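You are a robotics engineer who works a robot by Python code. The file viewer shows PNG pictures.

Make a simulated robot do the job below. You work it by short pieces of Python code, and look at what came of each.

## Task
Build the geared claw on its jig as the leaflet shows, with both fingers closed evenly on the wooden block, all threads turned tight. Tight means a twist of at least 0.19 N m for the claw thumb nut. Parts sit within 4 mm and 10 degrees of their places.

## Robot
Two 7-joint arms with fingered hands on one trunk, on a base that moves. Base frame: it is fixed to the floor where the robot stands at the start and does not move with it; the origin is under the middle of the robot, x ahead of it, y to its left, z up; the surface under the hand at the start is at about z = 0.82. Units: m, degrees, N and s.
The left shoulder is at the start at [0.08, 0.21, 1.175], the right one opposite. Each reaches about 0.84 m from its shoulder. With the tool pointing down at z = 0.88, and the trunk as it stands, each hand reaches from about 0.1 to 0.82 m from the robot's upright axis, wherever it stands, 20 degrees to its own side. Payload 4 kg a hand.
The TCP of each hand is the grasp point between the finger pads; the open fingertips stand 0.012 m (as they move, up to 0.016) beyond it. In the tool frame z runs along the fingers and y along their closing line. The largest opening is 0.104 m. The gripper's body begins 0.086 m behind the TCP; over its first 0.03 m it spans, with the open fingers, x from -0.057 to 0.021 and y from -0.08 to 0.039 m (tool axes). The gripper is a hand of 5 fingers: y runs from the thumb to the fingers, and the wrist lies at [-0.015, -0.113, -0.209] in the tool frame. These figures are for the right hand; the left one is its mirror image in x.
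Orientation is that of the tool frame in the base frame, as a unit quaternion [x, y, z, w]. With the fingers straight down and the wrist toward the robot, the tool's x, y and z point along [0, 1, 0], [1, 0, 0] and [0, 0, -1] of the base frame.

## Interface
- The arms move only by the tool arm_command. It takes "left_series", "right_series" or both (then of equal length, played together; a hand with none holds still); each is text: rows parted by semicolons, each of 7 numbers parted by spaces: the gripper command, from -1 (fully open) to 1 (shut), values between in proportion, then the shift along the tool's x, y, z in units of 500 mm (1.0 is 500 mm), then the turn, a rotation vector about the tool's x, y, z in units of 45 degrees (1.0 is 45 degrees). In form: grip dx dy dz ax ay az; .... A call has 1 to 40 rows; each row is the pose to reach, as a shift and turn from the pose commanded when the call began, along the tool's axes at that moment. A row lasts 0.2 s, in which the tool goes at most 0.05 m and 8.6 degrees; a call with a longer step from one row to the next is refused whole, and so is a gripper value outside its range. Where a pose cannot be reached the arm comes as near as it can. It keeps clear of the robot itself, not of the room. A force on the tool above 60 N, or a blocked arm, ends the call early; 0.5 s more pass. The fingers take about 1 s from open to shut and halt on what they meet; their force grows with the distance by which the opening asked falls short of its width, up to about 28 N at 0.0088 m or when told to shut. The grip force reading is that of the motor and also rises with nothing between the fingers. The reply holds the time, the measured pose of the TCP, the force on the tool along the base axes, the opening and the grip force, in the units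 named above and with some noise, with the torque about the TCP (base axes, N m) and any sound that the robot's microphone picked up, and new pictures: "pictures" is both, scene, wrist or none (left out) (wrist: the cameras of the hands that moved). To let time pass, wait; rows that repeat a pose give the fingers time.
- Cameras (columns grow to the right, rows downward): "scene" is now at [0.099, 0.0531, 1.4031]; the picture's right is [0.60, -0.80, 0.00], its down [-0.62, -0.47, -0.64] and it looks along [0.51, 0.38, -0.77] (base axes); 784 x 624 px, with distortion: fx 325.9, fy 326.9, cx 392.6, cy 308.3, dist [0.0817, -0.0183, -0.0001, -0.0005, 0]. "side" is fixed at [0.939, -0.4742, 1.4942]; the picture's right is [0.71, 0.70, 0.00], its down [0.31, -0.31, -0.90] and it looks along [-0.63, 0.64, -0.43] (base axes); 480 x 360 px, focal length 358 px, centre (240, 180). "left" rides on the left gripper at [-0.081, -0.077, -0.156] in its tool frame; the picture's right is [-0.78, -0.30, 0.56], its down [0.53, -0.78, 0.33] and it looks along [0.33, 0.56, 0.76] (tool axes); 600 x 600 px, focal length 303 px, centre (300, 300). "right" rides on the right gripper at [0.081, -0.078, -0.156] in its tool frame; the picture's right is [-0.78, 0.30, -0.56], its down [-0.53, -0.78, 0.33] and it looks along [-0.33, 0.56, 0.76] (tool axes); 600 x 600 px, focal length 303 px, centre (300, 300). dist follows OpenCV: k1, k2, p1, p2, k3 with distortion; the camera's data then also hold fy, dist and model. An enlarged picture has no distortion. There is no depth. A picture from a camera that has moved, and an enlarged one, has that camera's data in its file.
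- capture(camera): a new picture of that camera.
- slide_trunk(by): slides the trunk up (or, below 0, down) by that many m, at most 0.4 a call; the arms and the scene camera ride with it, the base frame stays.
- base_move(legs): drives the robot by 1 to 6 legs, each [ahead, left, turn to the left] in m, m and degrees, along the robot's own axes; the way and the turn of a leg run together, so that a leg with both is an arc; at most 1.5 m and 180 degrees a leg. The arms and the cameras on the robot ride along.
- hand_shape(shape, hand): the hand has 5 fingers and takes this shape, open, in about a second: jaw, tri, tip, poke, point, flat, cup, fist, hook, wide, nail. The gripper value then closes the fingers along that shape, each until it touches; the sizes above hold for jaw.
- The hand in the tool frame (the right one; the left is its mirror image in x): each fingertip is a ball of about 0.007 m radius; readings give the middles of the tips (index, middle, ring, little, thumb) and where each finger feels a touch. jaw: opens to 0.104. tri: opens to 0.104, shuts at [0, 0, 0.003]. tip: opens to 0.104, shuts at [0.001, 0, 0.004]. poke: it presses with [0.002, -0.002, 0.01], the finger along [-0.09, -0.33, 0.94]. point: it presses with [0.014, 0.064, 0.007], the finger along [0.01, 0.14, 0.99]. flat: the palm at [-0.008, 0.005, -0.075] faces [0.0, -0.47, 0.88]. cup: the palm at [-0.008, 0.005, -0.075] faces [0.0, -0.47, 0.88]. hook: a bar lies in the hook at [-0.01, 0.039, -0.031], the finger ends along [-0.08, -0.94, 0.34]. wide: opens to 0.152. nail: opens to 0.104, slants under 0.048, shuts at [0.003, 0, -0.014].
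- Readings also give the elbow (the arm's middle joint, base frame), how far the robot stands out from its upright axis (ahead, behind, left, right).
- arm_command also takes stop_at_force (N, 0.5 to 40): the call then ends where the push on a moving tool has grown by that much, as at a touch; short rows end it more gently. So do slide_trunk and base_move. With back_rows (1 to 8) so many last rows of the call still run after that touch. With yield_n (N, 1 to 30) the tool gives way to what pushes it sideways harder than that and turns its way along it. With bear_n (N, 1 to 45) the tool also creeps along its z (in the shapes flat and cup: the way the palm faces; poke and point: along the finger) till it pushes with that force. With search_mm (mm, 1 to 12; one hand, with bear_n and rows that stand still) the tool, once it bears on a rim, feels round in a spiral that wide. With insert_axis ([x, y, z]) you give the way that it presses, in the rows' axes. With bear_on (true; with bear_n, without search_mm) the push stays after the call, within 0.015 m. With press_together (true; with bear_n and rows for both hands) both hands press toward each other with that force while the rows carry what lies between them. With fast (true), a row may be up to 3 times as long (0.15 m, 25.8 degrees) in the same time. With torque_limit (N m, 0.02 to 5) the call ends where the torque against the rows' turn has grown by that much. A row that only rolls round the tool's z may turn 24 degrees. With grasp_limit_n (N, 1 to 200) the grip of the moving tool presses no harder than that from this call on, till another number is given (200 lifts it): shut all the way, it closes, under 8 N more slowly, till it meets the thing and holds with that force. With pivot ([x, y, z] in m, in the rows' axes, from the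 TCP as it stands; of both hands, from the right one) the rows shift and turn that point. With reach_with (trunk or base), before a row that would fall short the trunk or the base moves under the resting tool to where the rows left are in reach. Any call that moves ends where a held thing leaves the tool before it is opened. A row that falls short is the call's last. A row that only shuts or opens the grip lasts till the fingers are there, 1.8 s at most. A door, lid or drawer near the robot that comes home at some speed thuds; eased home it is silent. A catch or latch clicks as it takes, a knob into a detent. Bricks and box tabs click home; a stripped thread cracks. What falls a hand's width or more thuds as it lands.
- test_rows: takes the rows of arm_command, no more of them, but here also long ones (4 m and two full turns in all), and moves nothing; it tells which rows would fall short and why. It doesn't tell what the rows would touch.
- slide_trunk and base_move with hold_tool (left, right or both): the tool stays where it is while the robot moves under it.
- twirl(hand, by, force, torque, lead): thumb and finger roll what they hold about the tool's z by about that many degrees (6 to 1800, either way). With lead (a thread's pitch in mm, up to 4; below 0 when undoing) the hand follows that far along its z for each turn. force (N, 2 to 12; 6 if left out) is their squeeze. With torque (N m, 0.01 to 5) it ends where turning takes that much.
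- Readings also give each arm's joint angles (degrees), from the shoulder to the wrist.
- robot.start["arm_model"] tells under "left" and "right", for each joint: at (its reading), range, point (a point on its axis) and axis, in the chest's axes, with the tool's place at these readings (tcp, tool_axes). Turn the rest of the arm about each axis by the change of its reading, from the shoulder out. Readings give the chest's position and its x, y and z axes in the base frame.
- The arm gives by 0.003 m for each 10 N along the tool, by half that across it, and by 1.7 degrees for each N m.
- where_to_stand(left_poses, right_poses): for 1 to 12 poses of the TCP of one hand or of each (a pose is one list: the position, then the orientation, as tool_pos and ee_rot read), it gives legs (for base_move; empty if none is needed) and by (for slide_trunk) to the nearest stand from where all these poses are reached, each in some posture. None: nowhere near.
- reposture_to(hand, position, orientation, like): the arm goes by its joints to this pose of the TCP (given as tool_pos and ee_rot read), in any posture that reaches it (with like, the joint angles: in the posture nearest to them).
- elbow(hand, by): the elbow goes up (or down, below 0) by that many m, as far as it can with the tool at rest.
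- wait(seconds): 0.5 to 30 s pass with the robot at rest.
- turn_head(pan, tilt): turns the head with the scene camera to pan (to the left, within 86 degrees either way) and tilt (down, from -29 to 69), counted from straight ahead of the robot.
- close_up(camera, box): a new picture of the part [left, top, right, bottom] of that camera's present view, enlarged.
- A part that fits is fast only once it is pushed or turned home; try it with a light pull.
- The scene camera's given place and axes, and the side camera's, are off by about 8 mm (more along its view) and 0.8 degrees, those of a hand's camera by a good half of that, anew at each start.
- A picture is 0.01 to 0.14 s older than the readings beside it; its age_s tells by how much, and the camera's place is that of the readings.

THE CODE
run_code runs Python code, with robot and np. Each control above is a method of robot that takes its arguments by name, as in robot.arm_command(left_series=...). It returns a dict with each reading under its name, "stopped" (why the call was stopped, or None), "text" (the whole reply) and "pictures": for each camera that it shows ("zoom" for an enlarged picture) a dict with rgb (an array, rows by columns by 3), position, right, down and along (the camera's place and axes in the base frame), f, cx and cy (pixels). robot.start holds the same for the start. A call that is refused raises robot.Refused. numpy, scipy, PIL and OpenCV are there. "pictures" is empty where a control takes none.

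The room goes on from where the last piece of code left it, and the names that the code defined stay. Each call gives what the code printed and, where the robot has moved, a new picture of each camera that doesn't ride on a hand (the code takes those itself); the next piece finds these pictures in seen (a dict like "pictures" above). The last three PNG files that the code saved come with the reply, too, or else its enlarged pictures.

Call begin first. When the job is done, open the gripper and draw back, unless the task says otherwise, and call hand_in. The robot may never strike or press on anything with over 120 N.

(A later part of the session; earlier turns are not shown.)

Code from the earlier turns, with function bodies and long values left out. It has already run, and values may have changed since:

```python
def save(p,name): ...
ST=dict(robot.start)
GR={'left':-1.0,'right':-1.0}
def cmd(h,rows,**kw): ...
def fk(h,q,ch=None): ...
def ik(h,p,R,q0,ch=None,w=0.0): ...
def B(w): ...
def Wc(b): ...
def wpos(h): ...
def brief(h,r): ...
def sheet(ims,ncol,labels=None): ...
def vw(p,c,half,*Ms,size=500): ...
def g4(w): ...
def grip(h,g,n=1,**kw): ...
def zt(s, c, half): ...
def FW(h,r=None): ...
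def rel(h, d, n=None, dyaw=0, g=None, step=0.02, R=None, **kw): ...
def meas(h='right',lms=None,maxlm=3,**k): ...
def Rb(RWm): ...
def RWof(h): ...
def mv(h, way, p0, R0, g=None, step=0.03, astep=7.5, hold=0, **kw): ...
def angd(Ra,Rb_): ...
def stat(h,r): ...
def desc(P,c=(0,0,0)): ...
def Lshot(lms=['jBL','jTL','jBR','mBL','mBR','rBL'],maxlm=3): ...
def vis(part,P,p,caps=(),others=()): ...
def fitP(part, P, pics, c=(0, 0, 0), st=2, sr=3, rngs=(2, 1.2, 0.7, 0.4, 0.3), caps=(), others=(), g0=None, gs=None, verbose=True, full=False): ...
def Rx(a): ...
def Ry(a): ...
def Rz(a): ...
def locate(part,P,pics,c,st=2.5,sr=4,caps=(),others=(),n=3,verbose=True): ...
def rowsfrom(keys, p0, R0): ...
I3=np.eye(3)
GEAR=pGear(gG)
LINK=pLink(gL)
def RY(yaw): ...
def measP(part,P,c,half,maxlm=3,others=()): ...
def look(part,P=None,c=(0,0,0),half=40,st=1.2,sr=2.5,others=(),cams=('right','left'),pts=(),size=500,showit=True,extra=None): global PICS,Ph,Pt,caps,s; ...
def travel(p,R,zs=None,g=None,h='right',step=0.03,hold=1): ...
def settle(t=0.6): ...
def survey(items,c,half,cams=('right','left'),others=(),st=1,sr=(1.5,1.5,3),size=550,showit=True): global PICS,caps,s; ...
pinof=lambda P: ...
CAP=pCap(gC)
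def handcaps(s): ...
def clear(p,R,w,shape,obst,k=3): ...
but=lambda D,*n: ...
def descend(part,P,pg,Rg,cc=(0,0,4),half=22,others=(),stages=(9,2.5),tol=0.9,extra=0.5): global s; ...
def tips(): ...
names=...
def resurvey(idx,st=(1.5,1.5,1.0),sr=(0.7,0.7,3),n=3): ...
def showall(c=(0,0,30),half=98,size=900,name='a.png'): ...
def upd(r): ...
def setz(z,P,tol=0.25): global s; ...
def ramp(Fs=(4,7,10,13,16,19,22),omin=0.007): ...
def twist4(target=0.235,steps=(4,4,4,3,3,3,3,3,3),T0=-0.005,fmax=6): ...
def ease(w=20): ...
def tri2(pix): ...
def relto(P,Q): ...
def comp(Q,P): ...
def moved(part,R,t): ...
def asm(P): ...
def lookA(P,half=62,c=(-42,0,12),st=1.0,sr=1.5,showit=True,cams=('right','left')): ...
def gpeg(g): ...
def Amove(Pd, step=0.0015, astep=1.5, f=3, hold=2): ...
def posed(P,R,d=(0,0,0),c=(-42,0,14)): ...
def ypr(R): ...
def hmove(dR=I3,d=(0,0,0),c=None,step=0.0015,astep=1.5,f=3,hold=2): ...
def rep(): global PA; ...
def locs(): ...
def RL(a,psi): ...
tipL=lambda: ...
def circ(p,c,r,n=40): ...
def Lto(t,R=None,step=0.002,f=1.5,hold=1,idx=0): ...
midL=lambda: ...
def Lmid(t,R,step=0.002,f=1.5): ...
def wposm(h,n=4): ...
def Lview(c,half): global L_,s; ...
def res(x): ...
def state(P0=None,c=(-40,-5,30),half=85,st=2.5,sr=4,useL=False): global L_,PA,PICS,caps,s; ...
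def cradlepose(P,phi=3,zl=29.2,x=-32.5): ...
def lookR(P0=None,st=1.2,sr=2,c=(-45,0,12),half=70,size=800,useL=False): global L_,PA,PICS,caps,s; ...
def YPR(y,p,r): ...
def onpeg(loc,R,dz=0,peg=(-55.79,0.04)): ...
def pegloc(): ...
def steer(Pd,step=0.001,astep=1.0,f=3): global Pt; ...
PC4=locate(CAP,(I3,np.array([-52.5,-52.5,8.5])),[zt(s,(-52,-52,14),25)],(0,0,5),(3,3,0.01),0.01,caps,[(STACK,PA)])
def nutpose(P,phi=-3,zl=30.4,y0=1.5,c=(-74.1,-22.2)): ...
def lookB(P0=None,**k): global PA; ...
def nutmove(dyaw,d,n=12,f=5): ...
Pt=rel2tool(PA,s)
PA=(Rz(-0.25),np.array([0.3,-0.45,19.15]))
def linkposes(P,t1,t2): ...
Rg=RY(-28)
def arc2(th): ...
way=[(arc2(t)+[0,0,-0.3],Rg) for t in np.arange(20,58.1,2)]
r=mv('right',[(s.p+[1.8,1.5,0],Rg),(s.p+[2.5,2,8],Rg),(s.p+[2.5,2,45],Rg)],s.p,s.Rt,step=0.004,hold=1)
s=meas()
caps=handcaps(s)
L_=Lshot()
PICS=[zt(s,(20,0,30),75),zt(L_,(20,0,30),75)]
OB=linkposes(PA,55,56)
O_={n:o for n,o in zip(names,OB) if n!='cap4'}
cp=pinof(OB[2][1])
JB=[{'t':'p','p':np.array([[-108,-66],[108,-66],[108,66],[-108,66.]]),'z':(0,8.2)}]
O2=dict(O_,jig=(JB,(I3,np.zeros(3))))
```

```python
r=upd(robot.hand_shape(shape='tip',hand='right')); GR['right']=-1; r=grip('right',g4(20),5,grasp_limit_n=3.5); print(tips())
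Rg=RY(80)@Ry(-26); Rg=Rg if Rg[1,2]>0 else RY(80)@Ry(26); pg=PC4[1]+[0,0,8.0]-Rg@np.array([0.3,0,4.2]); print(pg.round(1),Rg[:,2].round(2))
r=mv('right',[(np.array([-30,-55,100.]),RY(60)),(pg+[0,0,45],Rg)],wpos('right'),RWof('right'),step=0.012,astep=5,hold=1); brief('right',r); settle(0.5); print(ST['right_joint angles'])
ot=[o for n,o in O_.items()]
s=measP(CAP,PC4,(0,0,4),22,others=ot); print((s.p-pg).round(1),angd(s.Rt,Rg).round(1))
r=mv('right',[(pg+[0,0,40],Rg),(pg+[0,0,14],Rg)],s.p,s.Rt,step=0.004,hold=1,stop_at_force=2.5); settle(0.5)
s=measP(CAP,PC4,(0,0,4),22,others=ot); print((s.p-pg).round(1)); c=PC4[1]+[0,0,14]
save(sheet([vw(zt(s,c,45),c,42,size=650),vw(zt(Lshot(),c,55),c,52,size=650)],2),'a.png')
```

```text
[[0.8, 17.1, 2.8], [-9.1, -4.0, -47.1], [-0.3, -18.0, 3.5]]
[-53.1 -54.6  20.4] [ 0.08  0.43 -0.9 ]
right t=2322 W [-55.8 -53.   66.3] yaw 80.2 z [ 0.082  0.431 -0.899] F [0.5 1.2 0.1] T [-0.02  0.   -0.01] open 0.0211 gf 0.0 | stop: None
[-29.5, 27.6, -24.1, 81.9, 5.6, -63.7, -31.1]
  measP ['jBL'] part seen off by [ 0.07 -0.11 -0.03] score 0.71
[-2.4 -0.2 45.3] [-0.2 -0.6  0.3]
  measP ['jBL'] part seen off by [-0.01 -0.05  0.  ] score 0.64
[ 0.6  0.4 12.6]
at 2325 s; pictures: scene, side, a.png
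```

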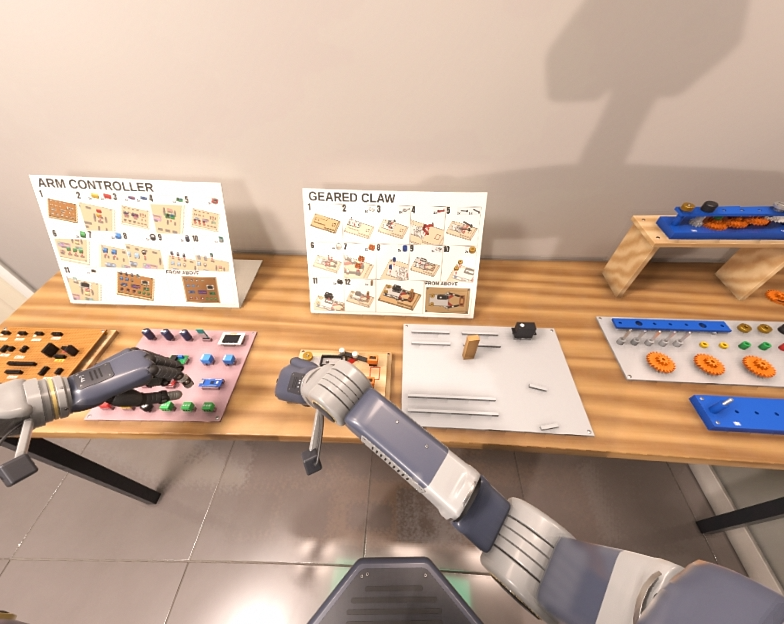

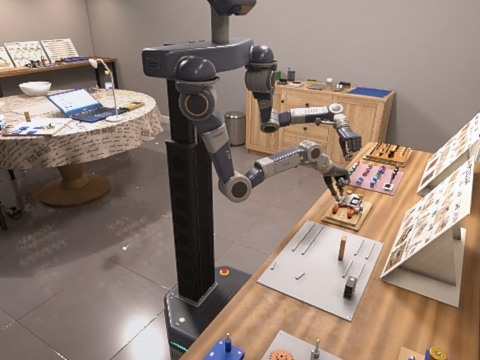

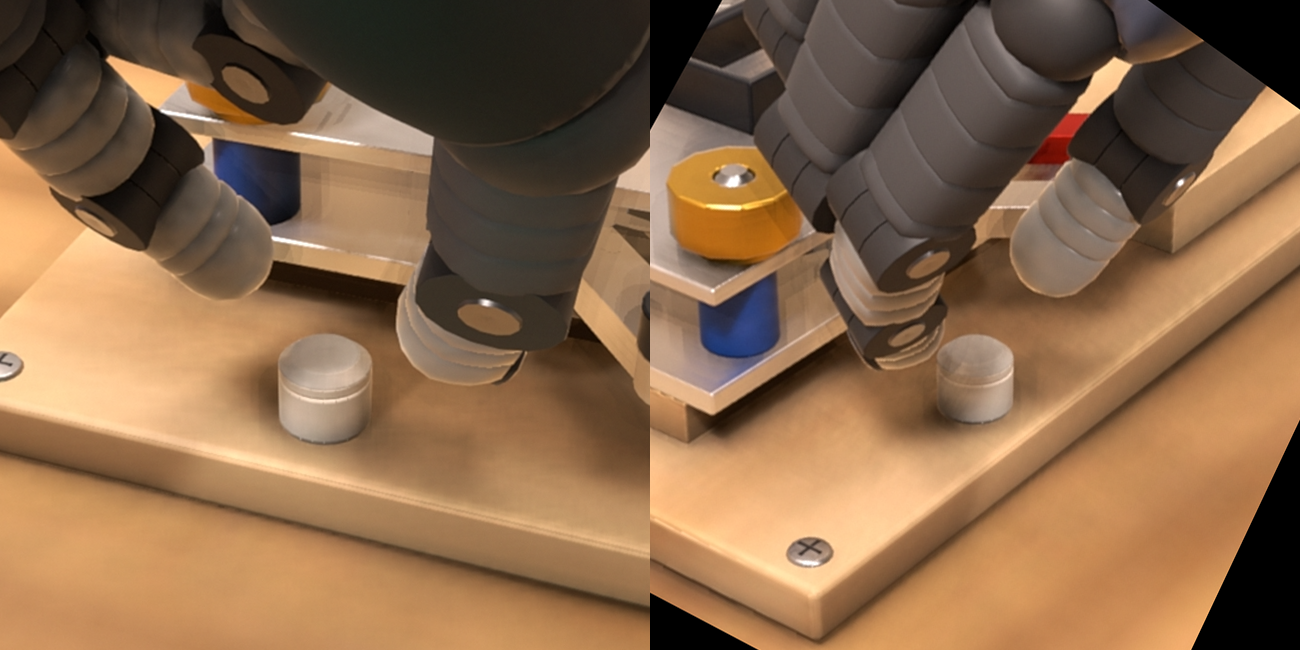

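```python
descend(CAP,PC4,pg+[0,0,0.6],Rg,others=ot,stages=(3,),extra=0); r=settle(0.5); stat('right',r); c=PC4[1]+[0,0,10]
save(sheet([vw(zt(s,c,30),c,28,size=650),vw(zt(Lshot(),c,45),c,42,size=650)],2),'a.png')
```

```text
measP ['jBL'] part seen off by [-0.1  -0.13 -0.04] score 0.64
   at [-0.12  0.47  2.85]
  F [-0.1  0.4  0.4] T [-0.03 -0.01  0.02] open 0.0211 gf 0.0 touch [] z [-52.8 -53.1  20.6] 
  measP ['jBL'] part seen off by [0.04 0.   0.08] score 0.64
   at [ 0.28 -0.18  0.57]
  F [-0.2 -0.1  0.3] T [-0.01 -0.02  0.02] open 0.0211 gf 0.1 touch [] z [-52.8 -53.2  20.6]
at 2330 s; pictures: scene, side, a.png
```

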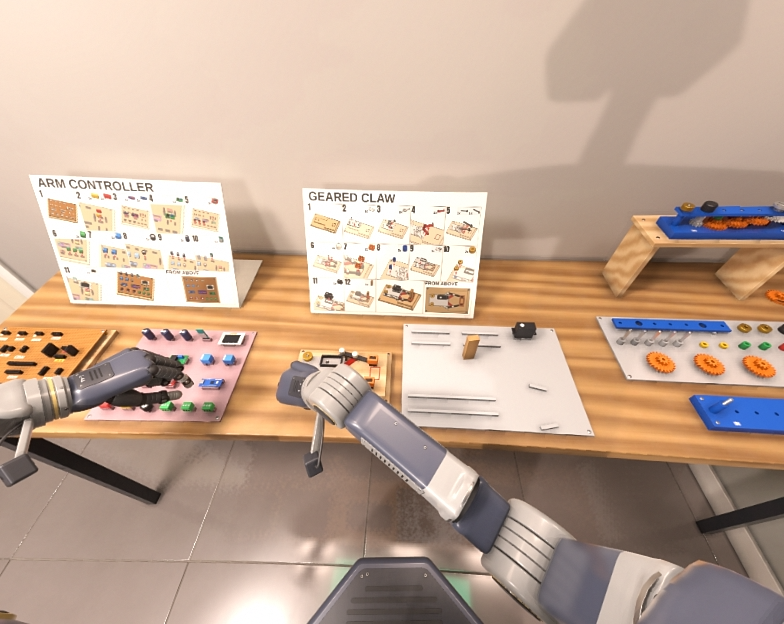

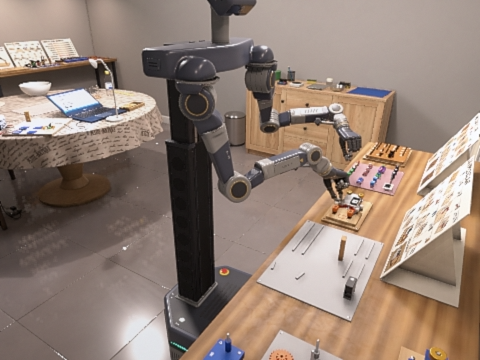

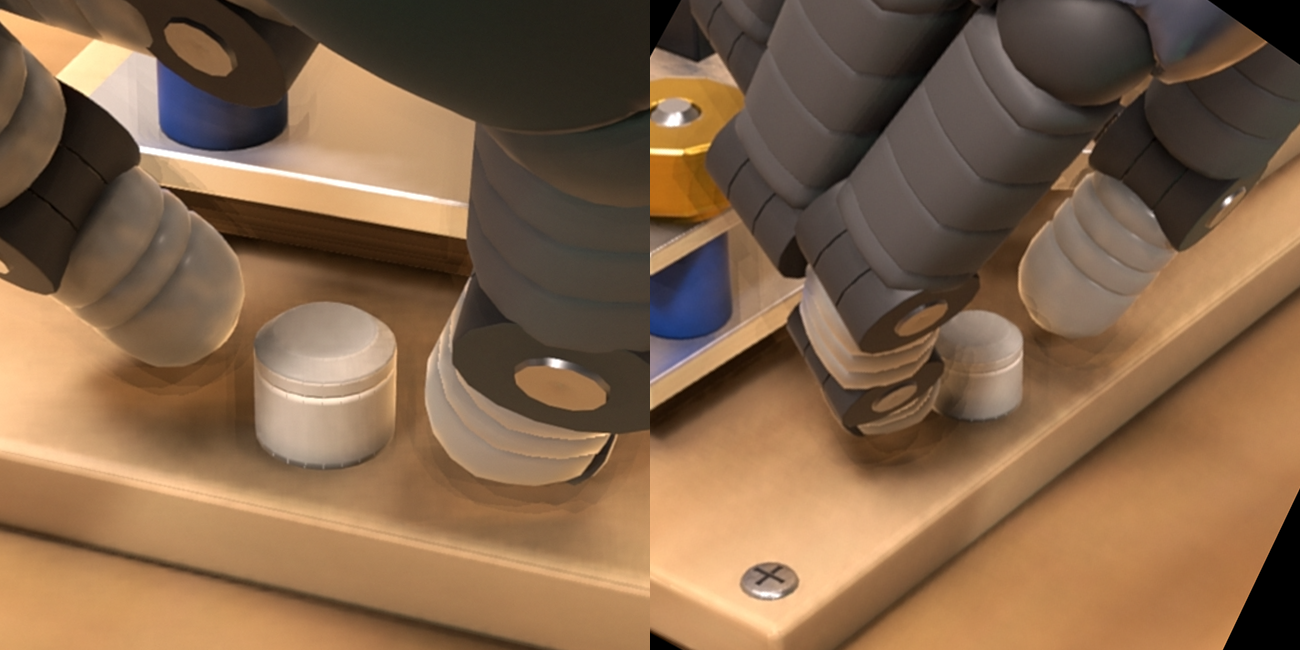

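```python
for i in range(3):
    r=rel('right',[0,0,-0.7],n=1,hold=2); r=settle(0.5); stat('right',r)
    if any(r.get('right_touch') or []) or FW('right',r)[2]>0.7: break
s=measP(CAP,PC4,(0,0,4),22,others=ot); print((s.p-pg).round(2))
r=grip('right',g4(8),5,grasp_limit_n=3.5); stat('right',r); print(tips())
r=rel('right',[0,-1,5],step=0.001,hold=1); r=settle(0.5); stat('right',r); print(tips())
look(CAP,(I3,PC4[1]+[0,-1,5]),(0,0,4),26,st=1.5,sr=(4,4,0.001),size=600,others=ot)
```

```text
F [-0.2 -0.1  0.1] T [-0.   -0.01 -0.03] open 0.0211 gf 0.0 touch [(4, [3.7, -21.6, 13.0])] z [-52.5 -53.5  20.5] 
  measP ['jBL'] part seen off by [-0.16 -0.17 -0.08] score 0.69
[ 0.05  0.58 -0.08]
  F [ 0.  -0.   0.8] T [-0.01 -0.03  0.03] open 0.0093 gf 3.1 touch [(0, [0.2, 7.6, 6.0]), (4, [1.0, -5.6, 4.5])] z [-52.5 -53.5  20.6] 
[[1.1, 10.3, 3.9], [-9.2, -3.3, -52.8], [0.6, -11.8, 3.1]]
  F [0.3 0.  0.1] T [ 0.05 -0.01 -0.01] open 0.0092 gf 3.3 touch [(0, [1.1, 6.0, 5.6]), (4, [1.8, -5.9, 4.9])] z [-53.5 -56.9  25.4] 
[[1.1, 10.3, 3.9], [-9.2, -3.3, -52.8], [0.6, -11.8, 3.1]]
  locate [0.52 0.48 0.48] moved [ 0.21 -1.31 -1.07] [-1.58  2.7   0.  ]
  ['jBL'] in tool [2.77 0.34 9.7 ] [-0.469 -0.043 -0.882] | W at [-52.8  -55.52  12.43] yaw -0.04 up [0.047 0.028 0.999]
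at 2335 s; pictures: scene, side, a.png
```

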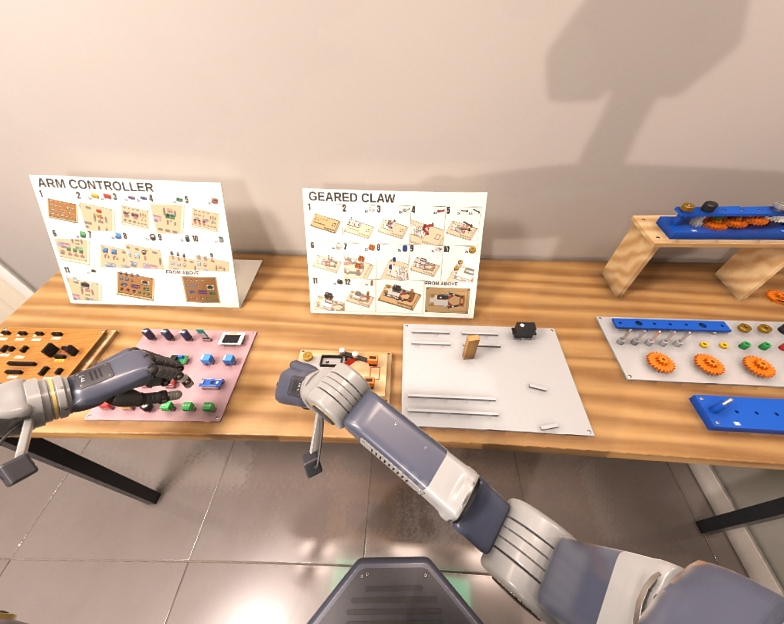

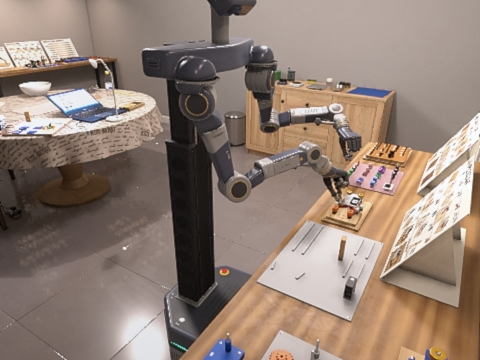

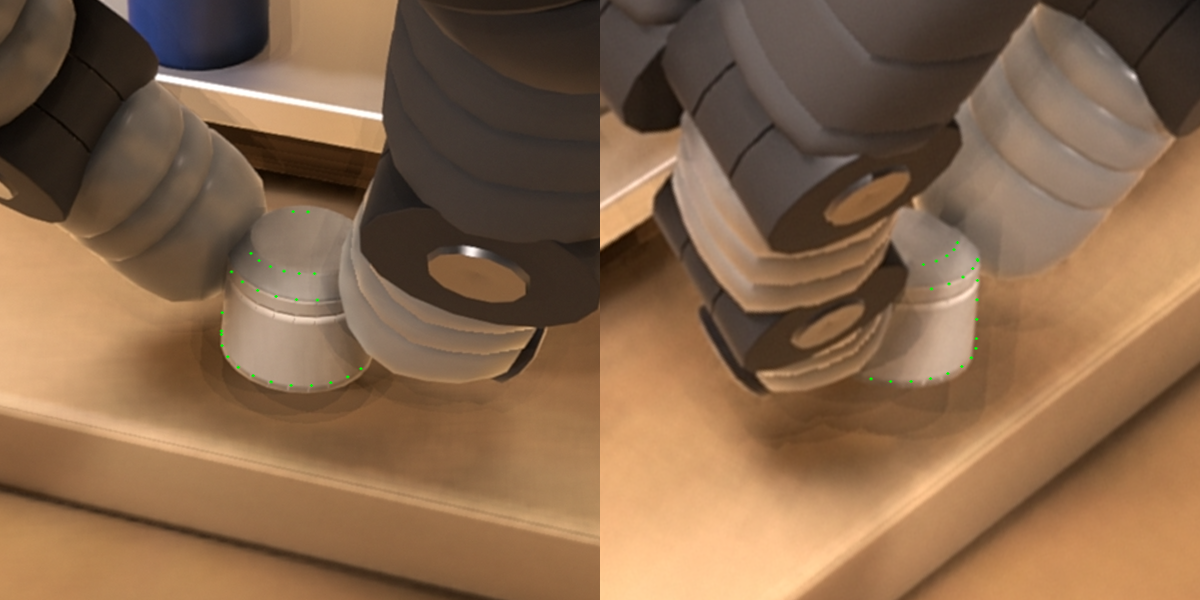

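```python
Pt0=Pt; r=rel('right',[0,0,0.01],n=1,hold=10); r=settle(2.5); stat('right',r); print(tips())
look(CAP,None,(0,0,4),26,st=1.0,sr=(3,3,0.001),size=600,others=ot); print((Pt[1]-Pt0[1]).round(2),angd(Pt[0],Pt0[0]).round(1))
```

```text
F [-0.2  0.1  0.1] T [-0.02 -0.01  0.02] open 0.0088 gf 2.0 touch [(0, [2.2, 3.8, 5.8]), (4, [2.4, -7.4, 8.5])] z [-53.5 -56.9  25.5] 
[[1.5, 10.2, 4.1], [-7.7, -4.2, -50.6], [0.0, -11.5, 3.3]]
  locate [0.42 0.37 0.25] moved [-0.61 -0.89 -1.22] [16.97  7.36 -0.27]
  ['jBL'] in tool [ 4.19  0.8  10.36] [-0.208 -0.216 -0.954] | W at [-53.88 -55.31  11.6 ] yaw 1.59 up [ 0.173 -0.264  0.949]
[0.37 1.14 0.95] [ -9.  -15.5   4.7]
at 2339 s; pictures: scene, side, a.png
```

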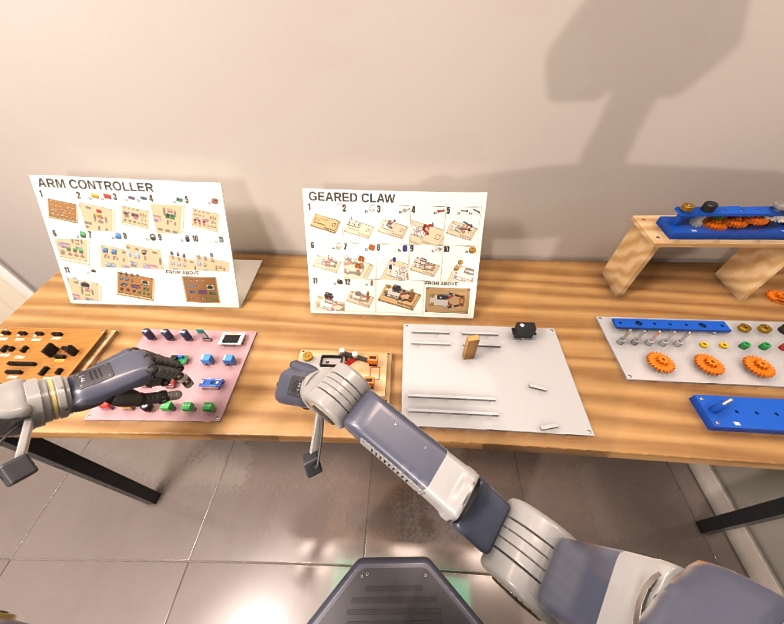

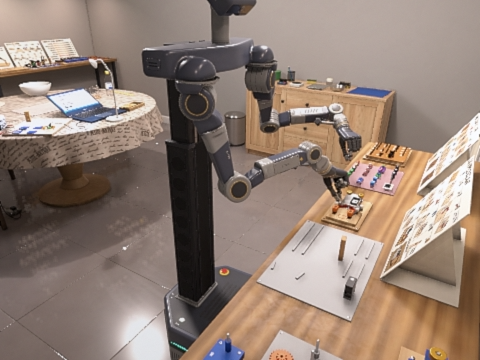

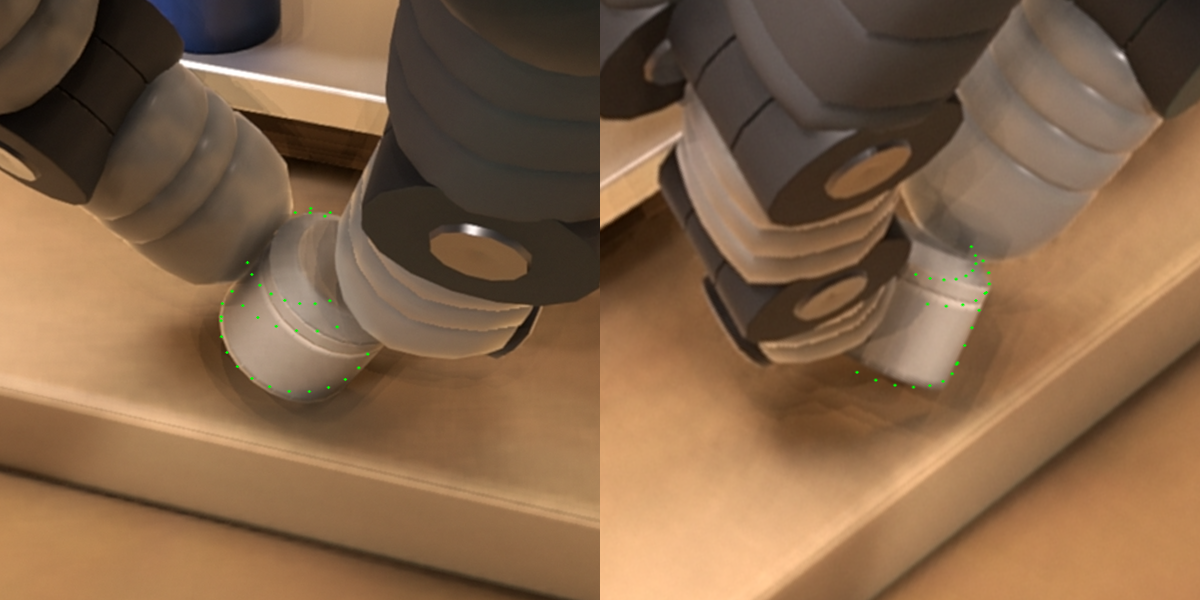

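```python
r=cmd('right',rowsfrom([(s.p+[0,0,-0.4*min(k,2)],s.Rt,g4(9.5+2.2*k)) for k in range(1,7)],s.p,s.Rt)); r=settle(0.6); stat('right',r)
r=rel('right',[0,-2,14],step=0.003,hold=1); settle(0.5)
PC4,=survey([(CAP,(I3,np.array([-52.5,-55.5,8.5])),(0,0,4))],(-53,-55,14),28,others=ot,st=(2.5,2.5,0.2),sr=(1,1,0.001),size=600)
```

```text
F [ 0.1 -0.2 -0. ] T [-0.03  0.04 -0.01] open 0.0227 gf 0.1 touch [] z [-53.4 -57.   24.8] 
  locate [0.24 0.22 0.1 ] moved [ 5.86 -2.89  0.85] [ 0.93 -2.2   0.  ]
    at [-46.48 -58.32   9.35] yaw -0.01 up [-0.038 -0.016  0.999]
at 2344 s; pictures: scene, side, a.png
```

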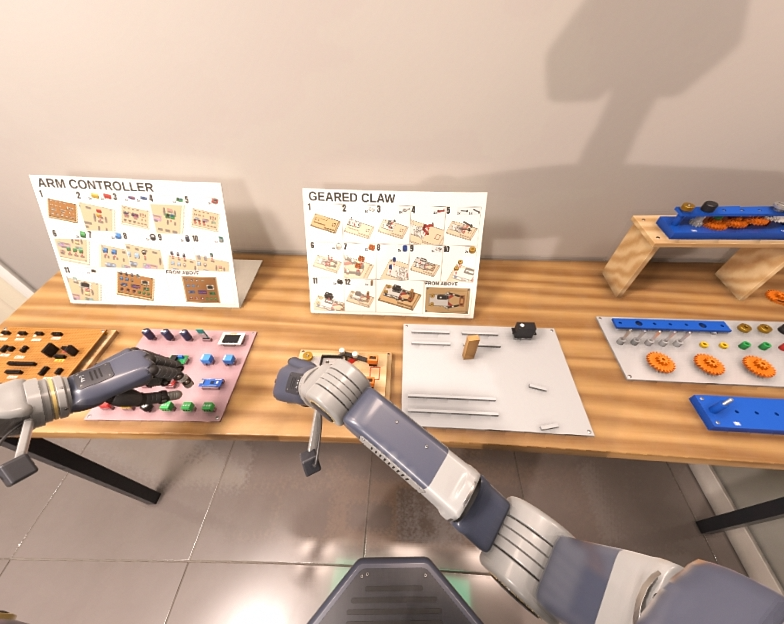

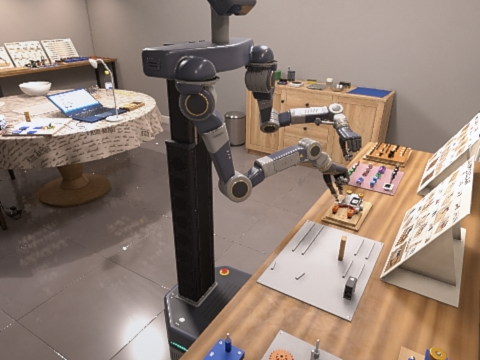

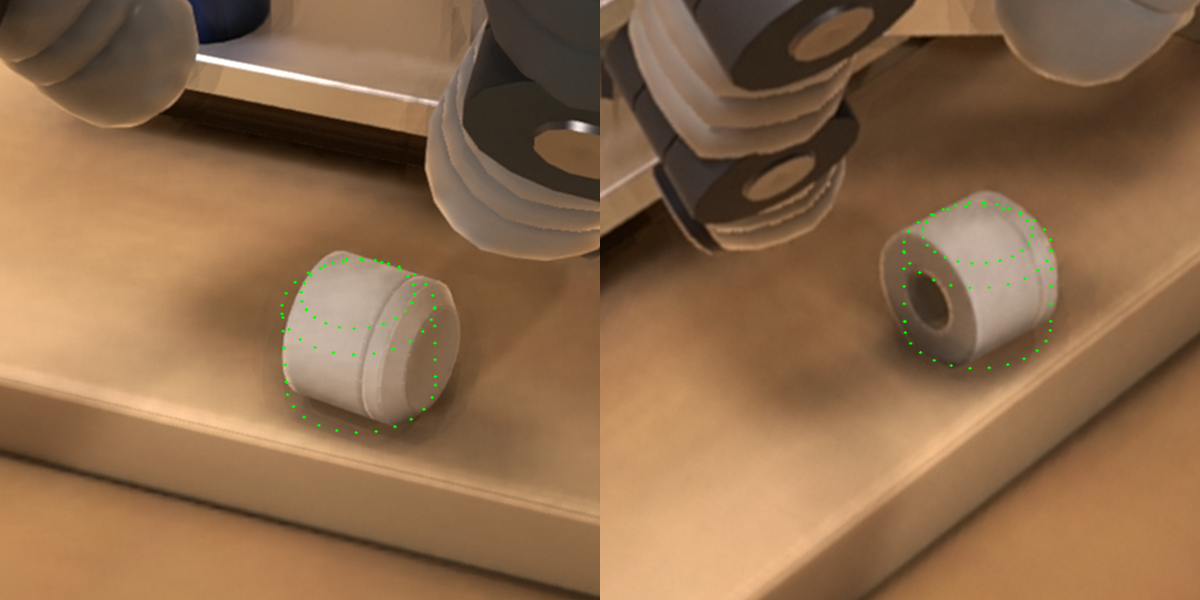

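```python
best=None
for a in (-15,0,15):
  for du in (-50,-47):
    R0=Rz(a)@Ry(90); Q=locate(CAP,(R0,np.array([du,-57.5,14.4])),PICS,(0,0,4.7),(2,2,0.3),(1,1,6),caps,ot,verbose=False); sc=fitP(CAP,Q,PICS,(0,0,4.7),0.1,0.1,(0.35,),caps,ot,verbose=False,full=True)[2]
    if best is None or sc>best[0]: best=(sc,Q)
PC4=best[1]; ax=PC4[0][:,2]; cc=PC4[0]@[0,0,4.75]+PC4[1]; print(best[0],cc.round(2),ax.round(3))
save(sheet([vw(p_,cc,22,vis(CAP,PC4,p_,caps,ot),size=600) for p_ in PICS],2),'a.png')
yawc=np.degrees(np.arctan2(ax[1],ax[0]))+90
for tilt in (22,26,30):
    Rg=RY(yawc)@Ry(-tilt); Rg=Rg if Rg[1,2]>0 else RY(yawc)@Ry(tilt); pg=np.r_[cc[:2],16.6]-Rg@np.array([0.6,-0.4,4.2]); print(tilt,round(yawc,1),pg.round(1),clear(pg,Rg,18,'tip',O2,3))
```

```text
0.6271556346044451 [-44.99 -57.34  13.46] [ 0.975 -0.216  0.059]
22 77.5 [-45.6 -58.2  20.7] [('jig', 0.0), ('fin2', 3.5), ('base', 4.3)]
26 77.5 [-45.7 -58.5  20.6] [('jig', 0.2), ('fin2', 4.0), ('nut2', 6.2)]
30 77.5 [-45.7 -58.8  20.5] [('jig', 0.4), ('fin2', 4.2), ('nut2', 6.8)]
at 2344 s; pictures: a.png
```

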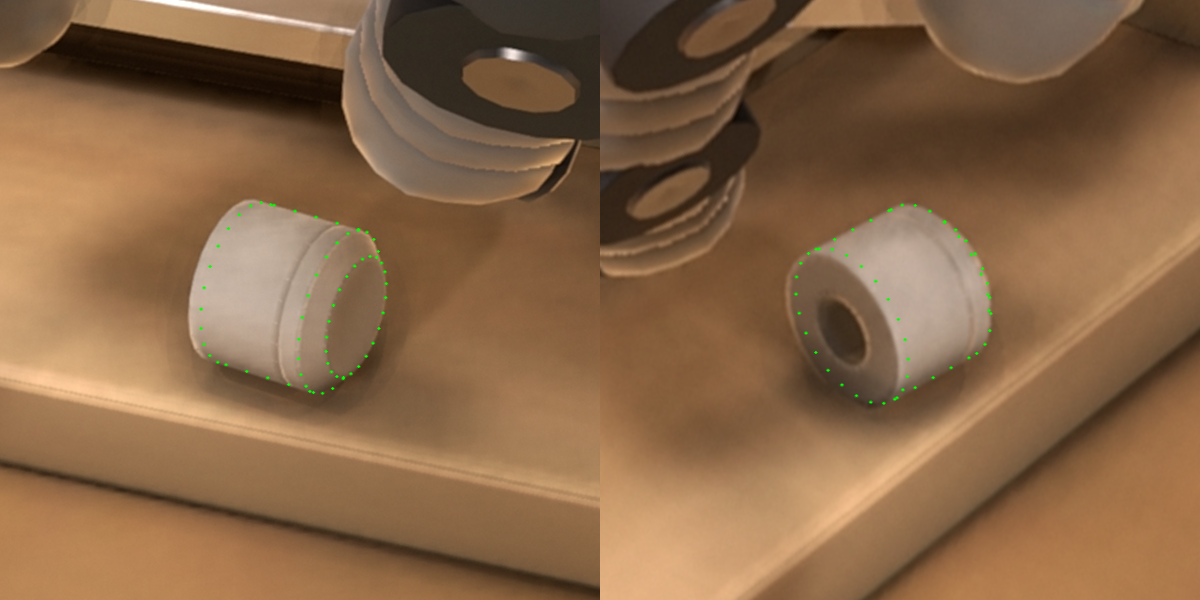

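```python
CAPF=[dict(q,z=(q['z'][0]-(1.0 if i==0 else 0),q['z'][1])) for i,q in enumerate(CAP)]
PC4=fitP(CAPF,PC4,PICS,(0,0,4.7),1,(1,1,3),(1.2,0.8,0.5,0.35),caps,ot); ax=PC4[0][:,2]; cc=PC4[0]@[0,0,4.25]+PC4[1]; print(cc.round(2),ax.round(3))
yawc=np.degrees(np.arctan2(ax[1],ax[0]))+90
def lean(yaw,t):
    R=RY(yaw)@Ry(t); return R if np.dot(R[:,2],-RY(yaw)[:,0])*np.sign(t)>=0 else RY(yaw)@Ry(-t)
Rg=lean(yawc,48); pg=np.r_[cc[:2],15.9]-Rg@np.array([0.6,-0.4,4.0]); O2['jig']=([dict(JB[0],z=(0,7.5))],(I3,np.zeros(3))); print(Rg[:,2].round(2),pg.round(1),clear(pg,Rg,18,'tip',O2,3),'cam',(pg+Rg@[81,-78,-156]).round(0))
r=mv('right',[(s.p+[0,-3,6],s.Rt),(pg+[0,0,22],Rg)],s.p,s.Rt,g=g4(19),step=0.004,astep=3,hold=1); brief('right',r); settle(0.5); print(ST['right_joint angles'])
s=measP(CAPF,PC4,(0,0,4),22,others=ot); print((s.p-pg).round(1),angd(s.Rt,Rg).round(1))
descend(CAPF,PC4,pg+[0,0,1.2],Rg,others=ot,stages=(10,3),extra=0); r=settle(0.5); stat('right',r); c=cc+[0,0,3]
save(sheet([vw(zt(s,c,30),c,28,size=650),vw(zt(Lshot(),c,35),c,32,size=650)],2),'a.png')
```

```text
fitP [-0.01 -0.01  0.01 -0.01  0.01  0.02]  score [0.8  0.81] [67, 57]
[-45.49 -57.24  13.44] [ 0.975 -0.216  0.059]
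[ 0.16  0.73 -0.67] [-46.4 -59.7  19. ] [('jig', 0.7), ('fin2', 4.9), ('gear2', 11.1)] cam [  -7. -243.   63.]
right t=2346 W [-46.7 -59.7  40. ] yaw 77.1 z [ 0.164  0.727 -0.667] F [-0.4  0.2  0.5] T [ 0.   -0.04  0.01] open 0.0171 gf 0.1 | stop: None
[-34.5, 17.2, -29.1, 81.6, -29.6, -50.5, -15.3]
  measP ['jBL'] part seen off by [0.14 0.02 0.11] score 0.74
[-0.5 -1.7 21.7] [ 0.1  0.1 -0.4]
  measP ['jBL'] part seen off by [-0.12 -0.01  0.07] score 0.71
   at [0.02 0.86 9.55]
  measP ['jBL'] part seen off by [-0.28 -0.04  0.05] score 0.72
   at [-0.44  1.04  3.33]
  F [ 0.3 -0.2  0. ] T [ 0.01 -0.   -0.02] open 0.0171 gf 0.0 touch [] z [-45.6 -58.3  20.2] 
  measP [] part seen off by [0.84 0.26 0.43] score 0.76
   at [ 0.3  -0.23 -0.81]
  F [-0.3 -0.1 -0.2] T [-0.03  0.03  0.  ] open 0.0171 gf 0.1 touch [] z [-45.6 -58.3  20.3]
at 2353 s; pictures: scene, side, a.png
```

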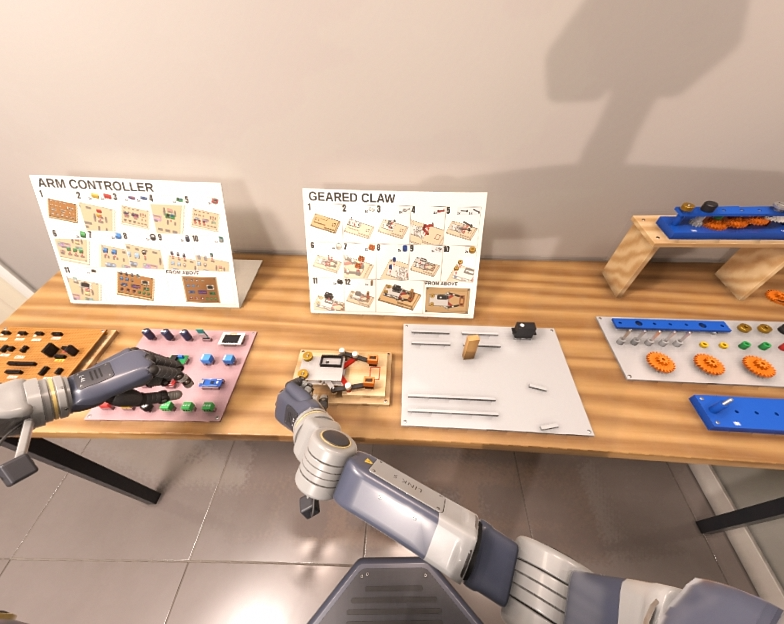

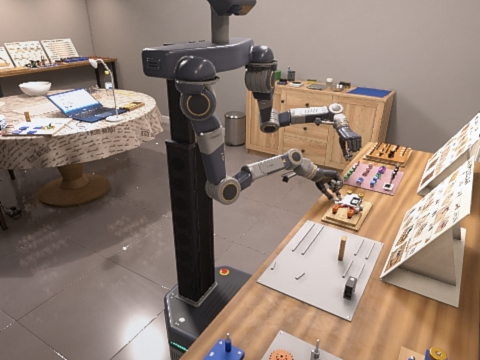

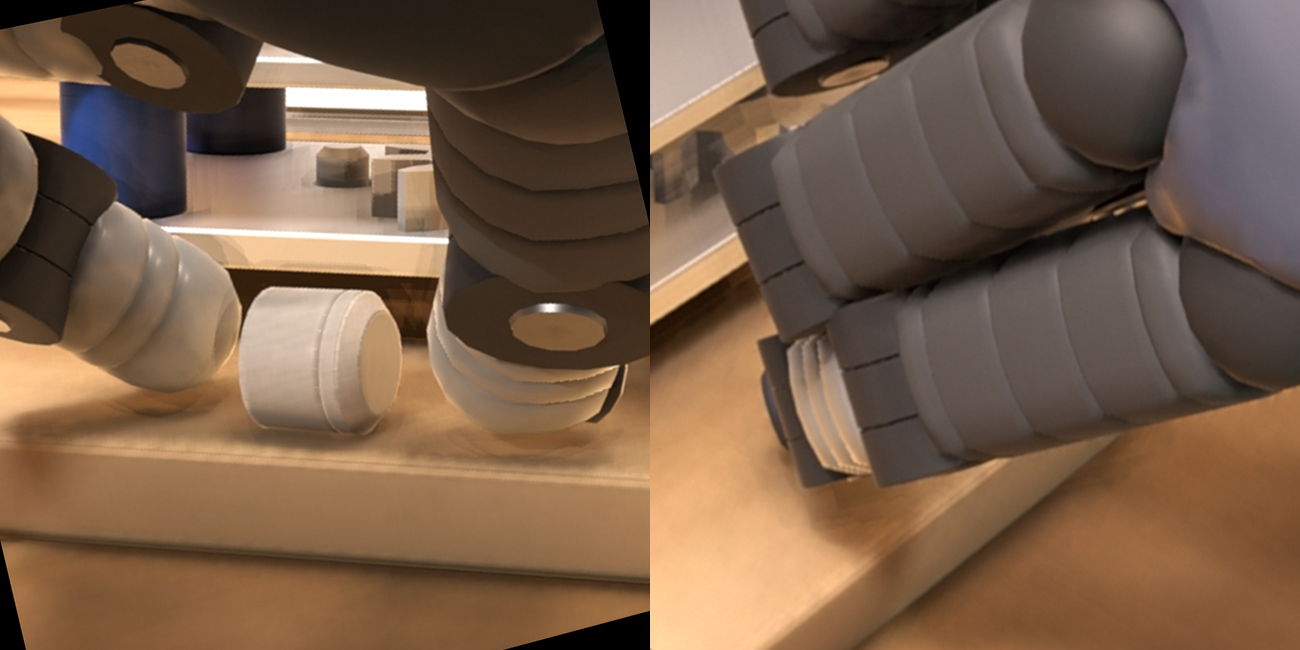

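```python
for i in range(3):
    r=rel('right',[0,0,-0.6],n=1,hold=2); r=settle(0.5); stat('right',r)
    if any(r.get('right_touch') or []) or FW('right',r)[2]>0.7: break
s=measP(CAPF,PC4,(0,0,4),22,others=ot); print((s.p-pg).round(2))
r=grip('right',g4(5),5,grasp_limit_n=3); stat('right',r); print(tips())
r=rel('right',[0,0,2.5],n=3,hold=1); r=settle(0.5); stat('right',r)
look(CAPF,(PC4[0],PC4[1]+[0,0,2]),(0,0,4),22,st=1.2,sr=4,size=600,others=ot,cams=('right',)); Pt0=Pt; im1=vw(PICS[0],cc+[0,0,2],20,size=600)
r=rel('right',[0,0,0.01],n=1,hold=14); stat('right',r)
look(CAPF,None,(0,0,4),22,st=0.8,sr=3,size=600,others=ot,cams=('right',)); print((Pt[1]-Pt0[1]).round(2),angd(Pt[0],Pt0[0]).round(1)); save(sheet([im1,vw(PICS[0],cc+[0,0,2],20,size=600)],2),'a.png')
```

```text
F [ 0.1  0.2 -0.2] T [-0.02 -0.03  0.01] open 0.0171 gf 0.2 touch [] z [-45.5 -57.9  19.1] 
  F [ 0.1  0.  -0.5] T [ 0.01 -0.   -0.06] open 0.0171 gf 0.1 touch [] z [-45.5 -57.9  19.1] 
  F [-0.1  0.1  0.9] T [ 0.03  0.02 -0.03] open 0.0223 gf 2.8 touch [(0, [3.0, 17.9, 11.9]), (4, [2.7, -20.5, 11.7])] z [-45.2 -58.5  18.6] 
  measP [] part seen off by [1.08 0.39 0.94] score 0.74
[ 0.36  0.86 -0.89]
  F [-0.4  0.2  1.1] T [-0.01  0.02  0.01] open 0.014 gf 3.2 touch [(0, [3.3, 13.2, 10.9])] z [-45.4 -58.8  18.9] stopped in row 4 (right hand): the held thing left the tool; the commanded pose is now the measured one
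[[1.0, 13.3, 3.5], [-9.1, -4.2, -52.9], [0.1, -11.7, 1.9]]
  F [0.2 0.  0.4] T [-0.   -0.02 -0.01] open 0.0127 gf 2.6 touch [(0, [0.1, 5.4, 3.1]), (4, [0.1, -4.4, 2.6])] z [-45.  -58.3  19.5] 
  locate [0.73 0.71 0.69] moved [ 0.11  0.08 -0.48] [ 0.3   1.31 -0.43]
  [] in tool [ 2.75 -0.05  3.53] [-0.015 -1.    -0.023] | W at [-49.52 -56.22  14.81] yaw -33.83 up [ 0.974 -0.224  0.035]
  F [ 0.  -0.1  0.1] T [ 0.01 -0.02 -0.03] open 0.0127 gf 2.6 touch [(0, [0.5, 6.2, 3.1]), (4, [-0.3, -3.4, 2.2])] z [-45.  -58.3  19.5] 
  locate [0.73 0.7  0.65] moved [-0.01  0.06 -0.03] [0.05 0.33 0.08]
  [] in tool [ 2.74 -0.03  3.59] [-0.012 -1.    -0.018] | W at [-49.53 -56.16  14.81] yaw -38.16 up [ 0.975 -0.222  0.029]
[-0.03  0.02  0.04] [-0.3  0.   0.2]
at 2363 s; pictures: scene, side, a.png
```

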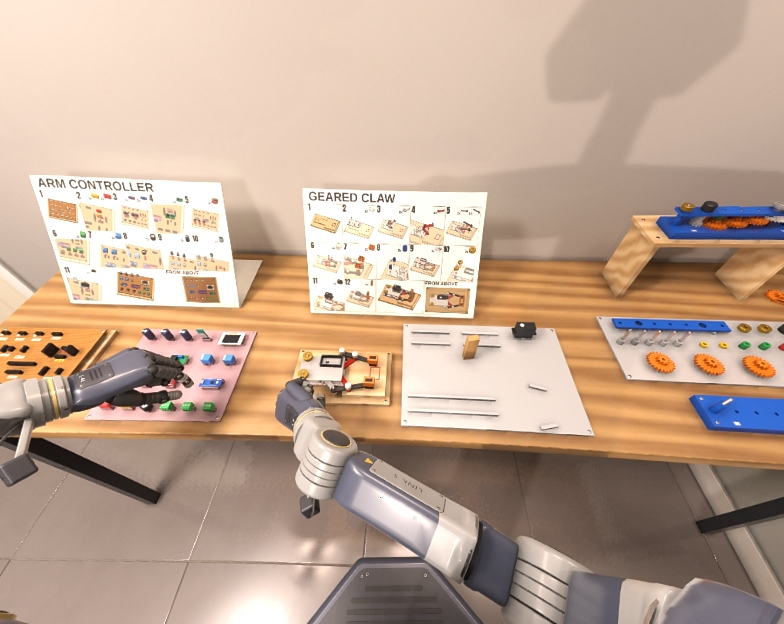

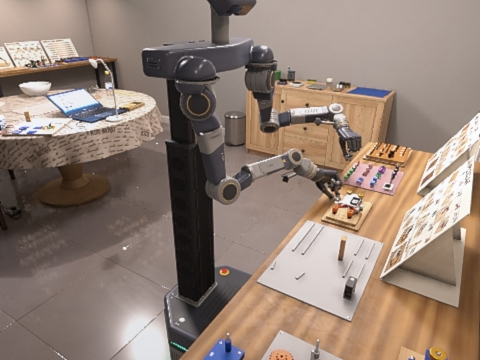

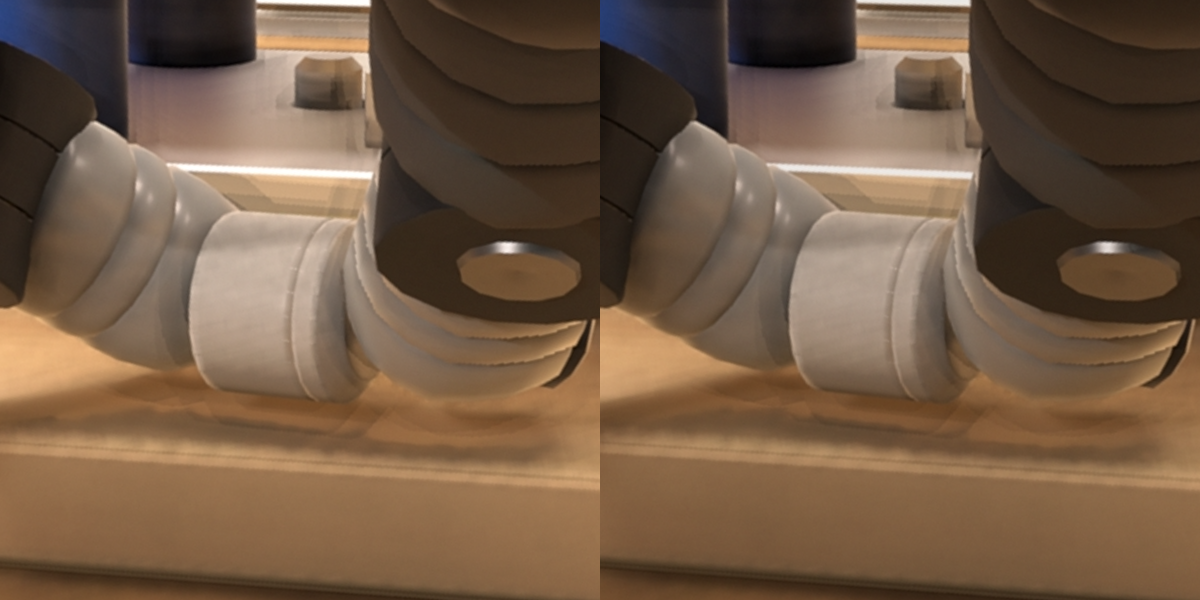

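```python
Rm=lean(90,52); pm=np.array([200,10,3.7+6.15])-Rm@(Pt[0]@[0,0,4.25]+Pt[1])
r=mv('right',[(s.p+[0,-2,20],s.Rt),(s.p+[5,-2,48],s.Rt),(np.array([130,-45,66.]),Rm),(pm+[0,0,40],Rm),(pm+[0,0,8],Rm)],s.p,s.Rt,step=0.012,hold=1); stat('right',r); settle(0.5); print(ST['right_joint angles'])
s=meas(); print([o[0] for o in s.ob],(s.p-pm).round(1))
r=mv('right',[(np.r_[s.p[:2],pm[2]-2.5],Rm)],s.p,s.Rt,step=0.0006,hold=1,stop_at_force=1.5); r=settle(0.5); stat('right',r); s=meas(); print((s.p-pm).round(1))
c=(200,10,12); save(vw(zt(s,c,30),c,28,size=650),'a.png')
```

```text
F [ 0.3 -0.8  0.9] T [-0.01 -0.01  0.  ] open 0.0109 gf 3.1 touch [(0, [-0.3, 6.3, 2.9]), (4, [0.1, -4.1, 2.2])] z [199.4  10.2  23.9] 
[-4.8, -3.6, 1.8, 96.1, 46.0, -48.0, -120.1]
['mBL', 'jBR', 'rBR'] [ 0.1 -0.8  9.6]
STOPPED: stopped in row 19 (right hand): the force on the tool changed by as much as was asked; the commanded pose now lies on the row's line, as far along as the tool got
  F [-0.1  0.3  2.4] T [ 0.02  0.05 -0.01] open 0.0109 gf 2.7 touch [(0, [2.0, 10.8, 8.6]), (4, [-0.6, -4.1, 2.2])] z [200.2   8.9  13.3] 
[-0.2 -1.  -0.3]
at 2375 s; pictures: scene, side, a.png
```

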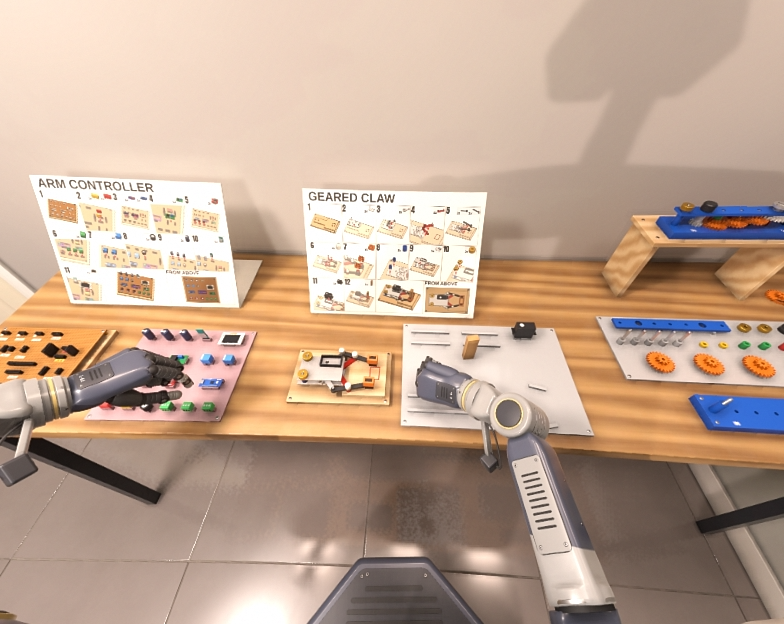

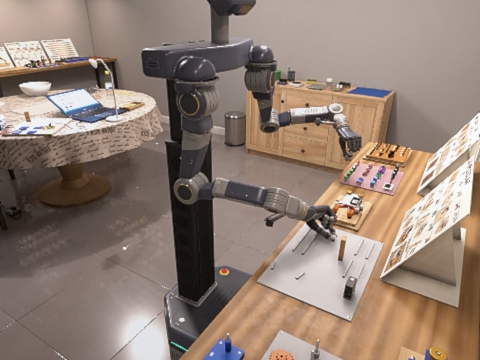

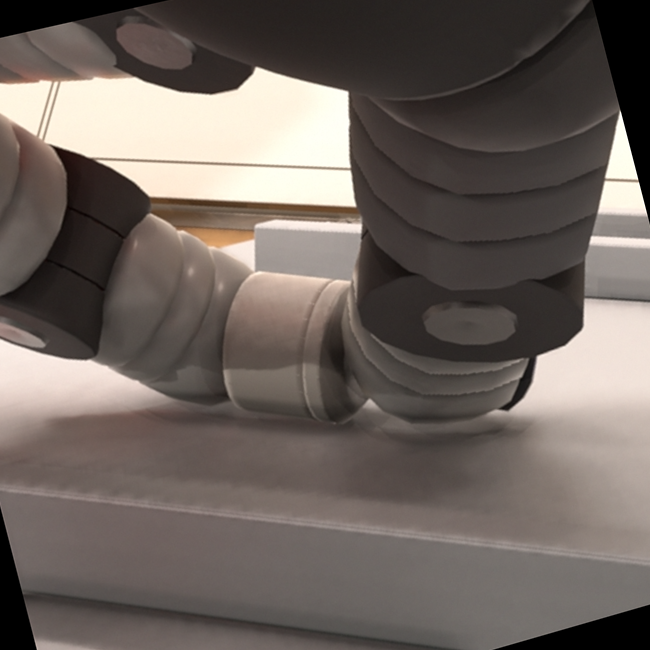

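```python
r=rel('right',[0,0,0.5],n=1,hold=1); r=grip('right',g4(13),3); r=grip('right',g4(20),3); stat('right',r)
r=rel('right',[0,-3,30],step=0.004,hold=1)
r=mv('right',[(np.array([200,0,75.]),RY(50)),(np.array([200,8,62.]),RY(0))],wpos('right'),RWof('right'),step=0.015,astep=6,hold=1); brief('right',r); settle(0.5); print(ST['right_joint angles'])
r=upd(robot.hand_shape(shape='nail',hand='right')); GR['right']=-1; r=grip('right',g4(23),6,grasp_limit_n=5); settle(0.5); print(tips(),ST['right_opening'])
s=meas(); caps=[]; c=(200,9,10); PICS=[zt(s,c,30)]
PC4=locate(CAPF,(Ry(90),np.array([195.8,9,9.8])),PICS,(0,0,4.25),(2.5,3,0.1),(1,1,5),caps); print(desc(PC4),PC4[0]@[0,0,4.25]+PC4[1])
save(sheet([vw(PICS[0],c,28,vis(CAPF,PC4,PICS[0]),size=600),s.raw['rgb']],2),'a.png')
for a in (90,80):
    Rh=lean(90,a); p=np.r_[cp[:2],37]-Rh@np.array([0,0,-8.]); q,e_,mg=ik('right',B(p),Rb(Rh),np.array([-34.5,17.2,-29.1,81.6,-29.6,-50.5,-15.3]),w=0.3); print(a,Rh[:,0].round(2),q.round(0),'%.2f %.0f'%(e_,mg),'elbow',Wc(fk('right',q,None)[2][3]).round(0))
```

```text
F [-0.   0.1 -0.2] T [ 0.02 -0.03 -0.02] open 0.0214 gf 0.0 touch [] z [197.9   8.8  14.8] 
right t=2384 W [200.2   7.2  60.6] yaw -0.0 z [-0.002 -0.004 -1.   ] F [0.3 0.7 0.4] T [-0.01 -0.01  0.05] open 0.0214 gf 0.0 | stop: None
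[-19.8, 14.7, 0.2, 98.5, -13.5, -78.8, 21.1]
[[1.6, 19.1, -13.4], [-8.2, -3.7, -47.1], [1.6, -18.8, -14.5]] 0.0221
  locate [0.9 0.9 0.2] moved [-2.85  2.77 -0.09] [ 1.11 -1.68  2.  ]
at [192.96  11.63   9.58] yaw 34.35 up [0.999 0.035 0.03 ] [197.2016  11.7736   9.7061]
90 [-0. -0. -1.] [  -2.    4.  -57.   69. -123.  -29.   41.] 0.00 41 elbow [ 358. -393.  129.]
80 [-0.   -0.17 -0.98] [-10.   3. -45.  76. -97. -20.  19.] 0.00 67 elbow [ 356. -404.  128.]
at 2389 s; pictures: scene, side, a.png
```

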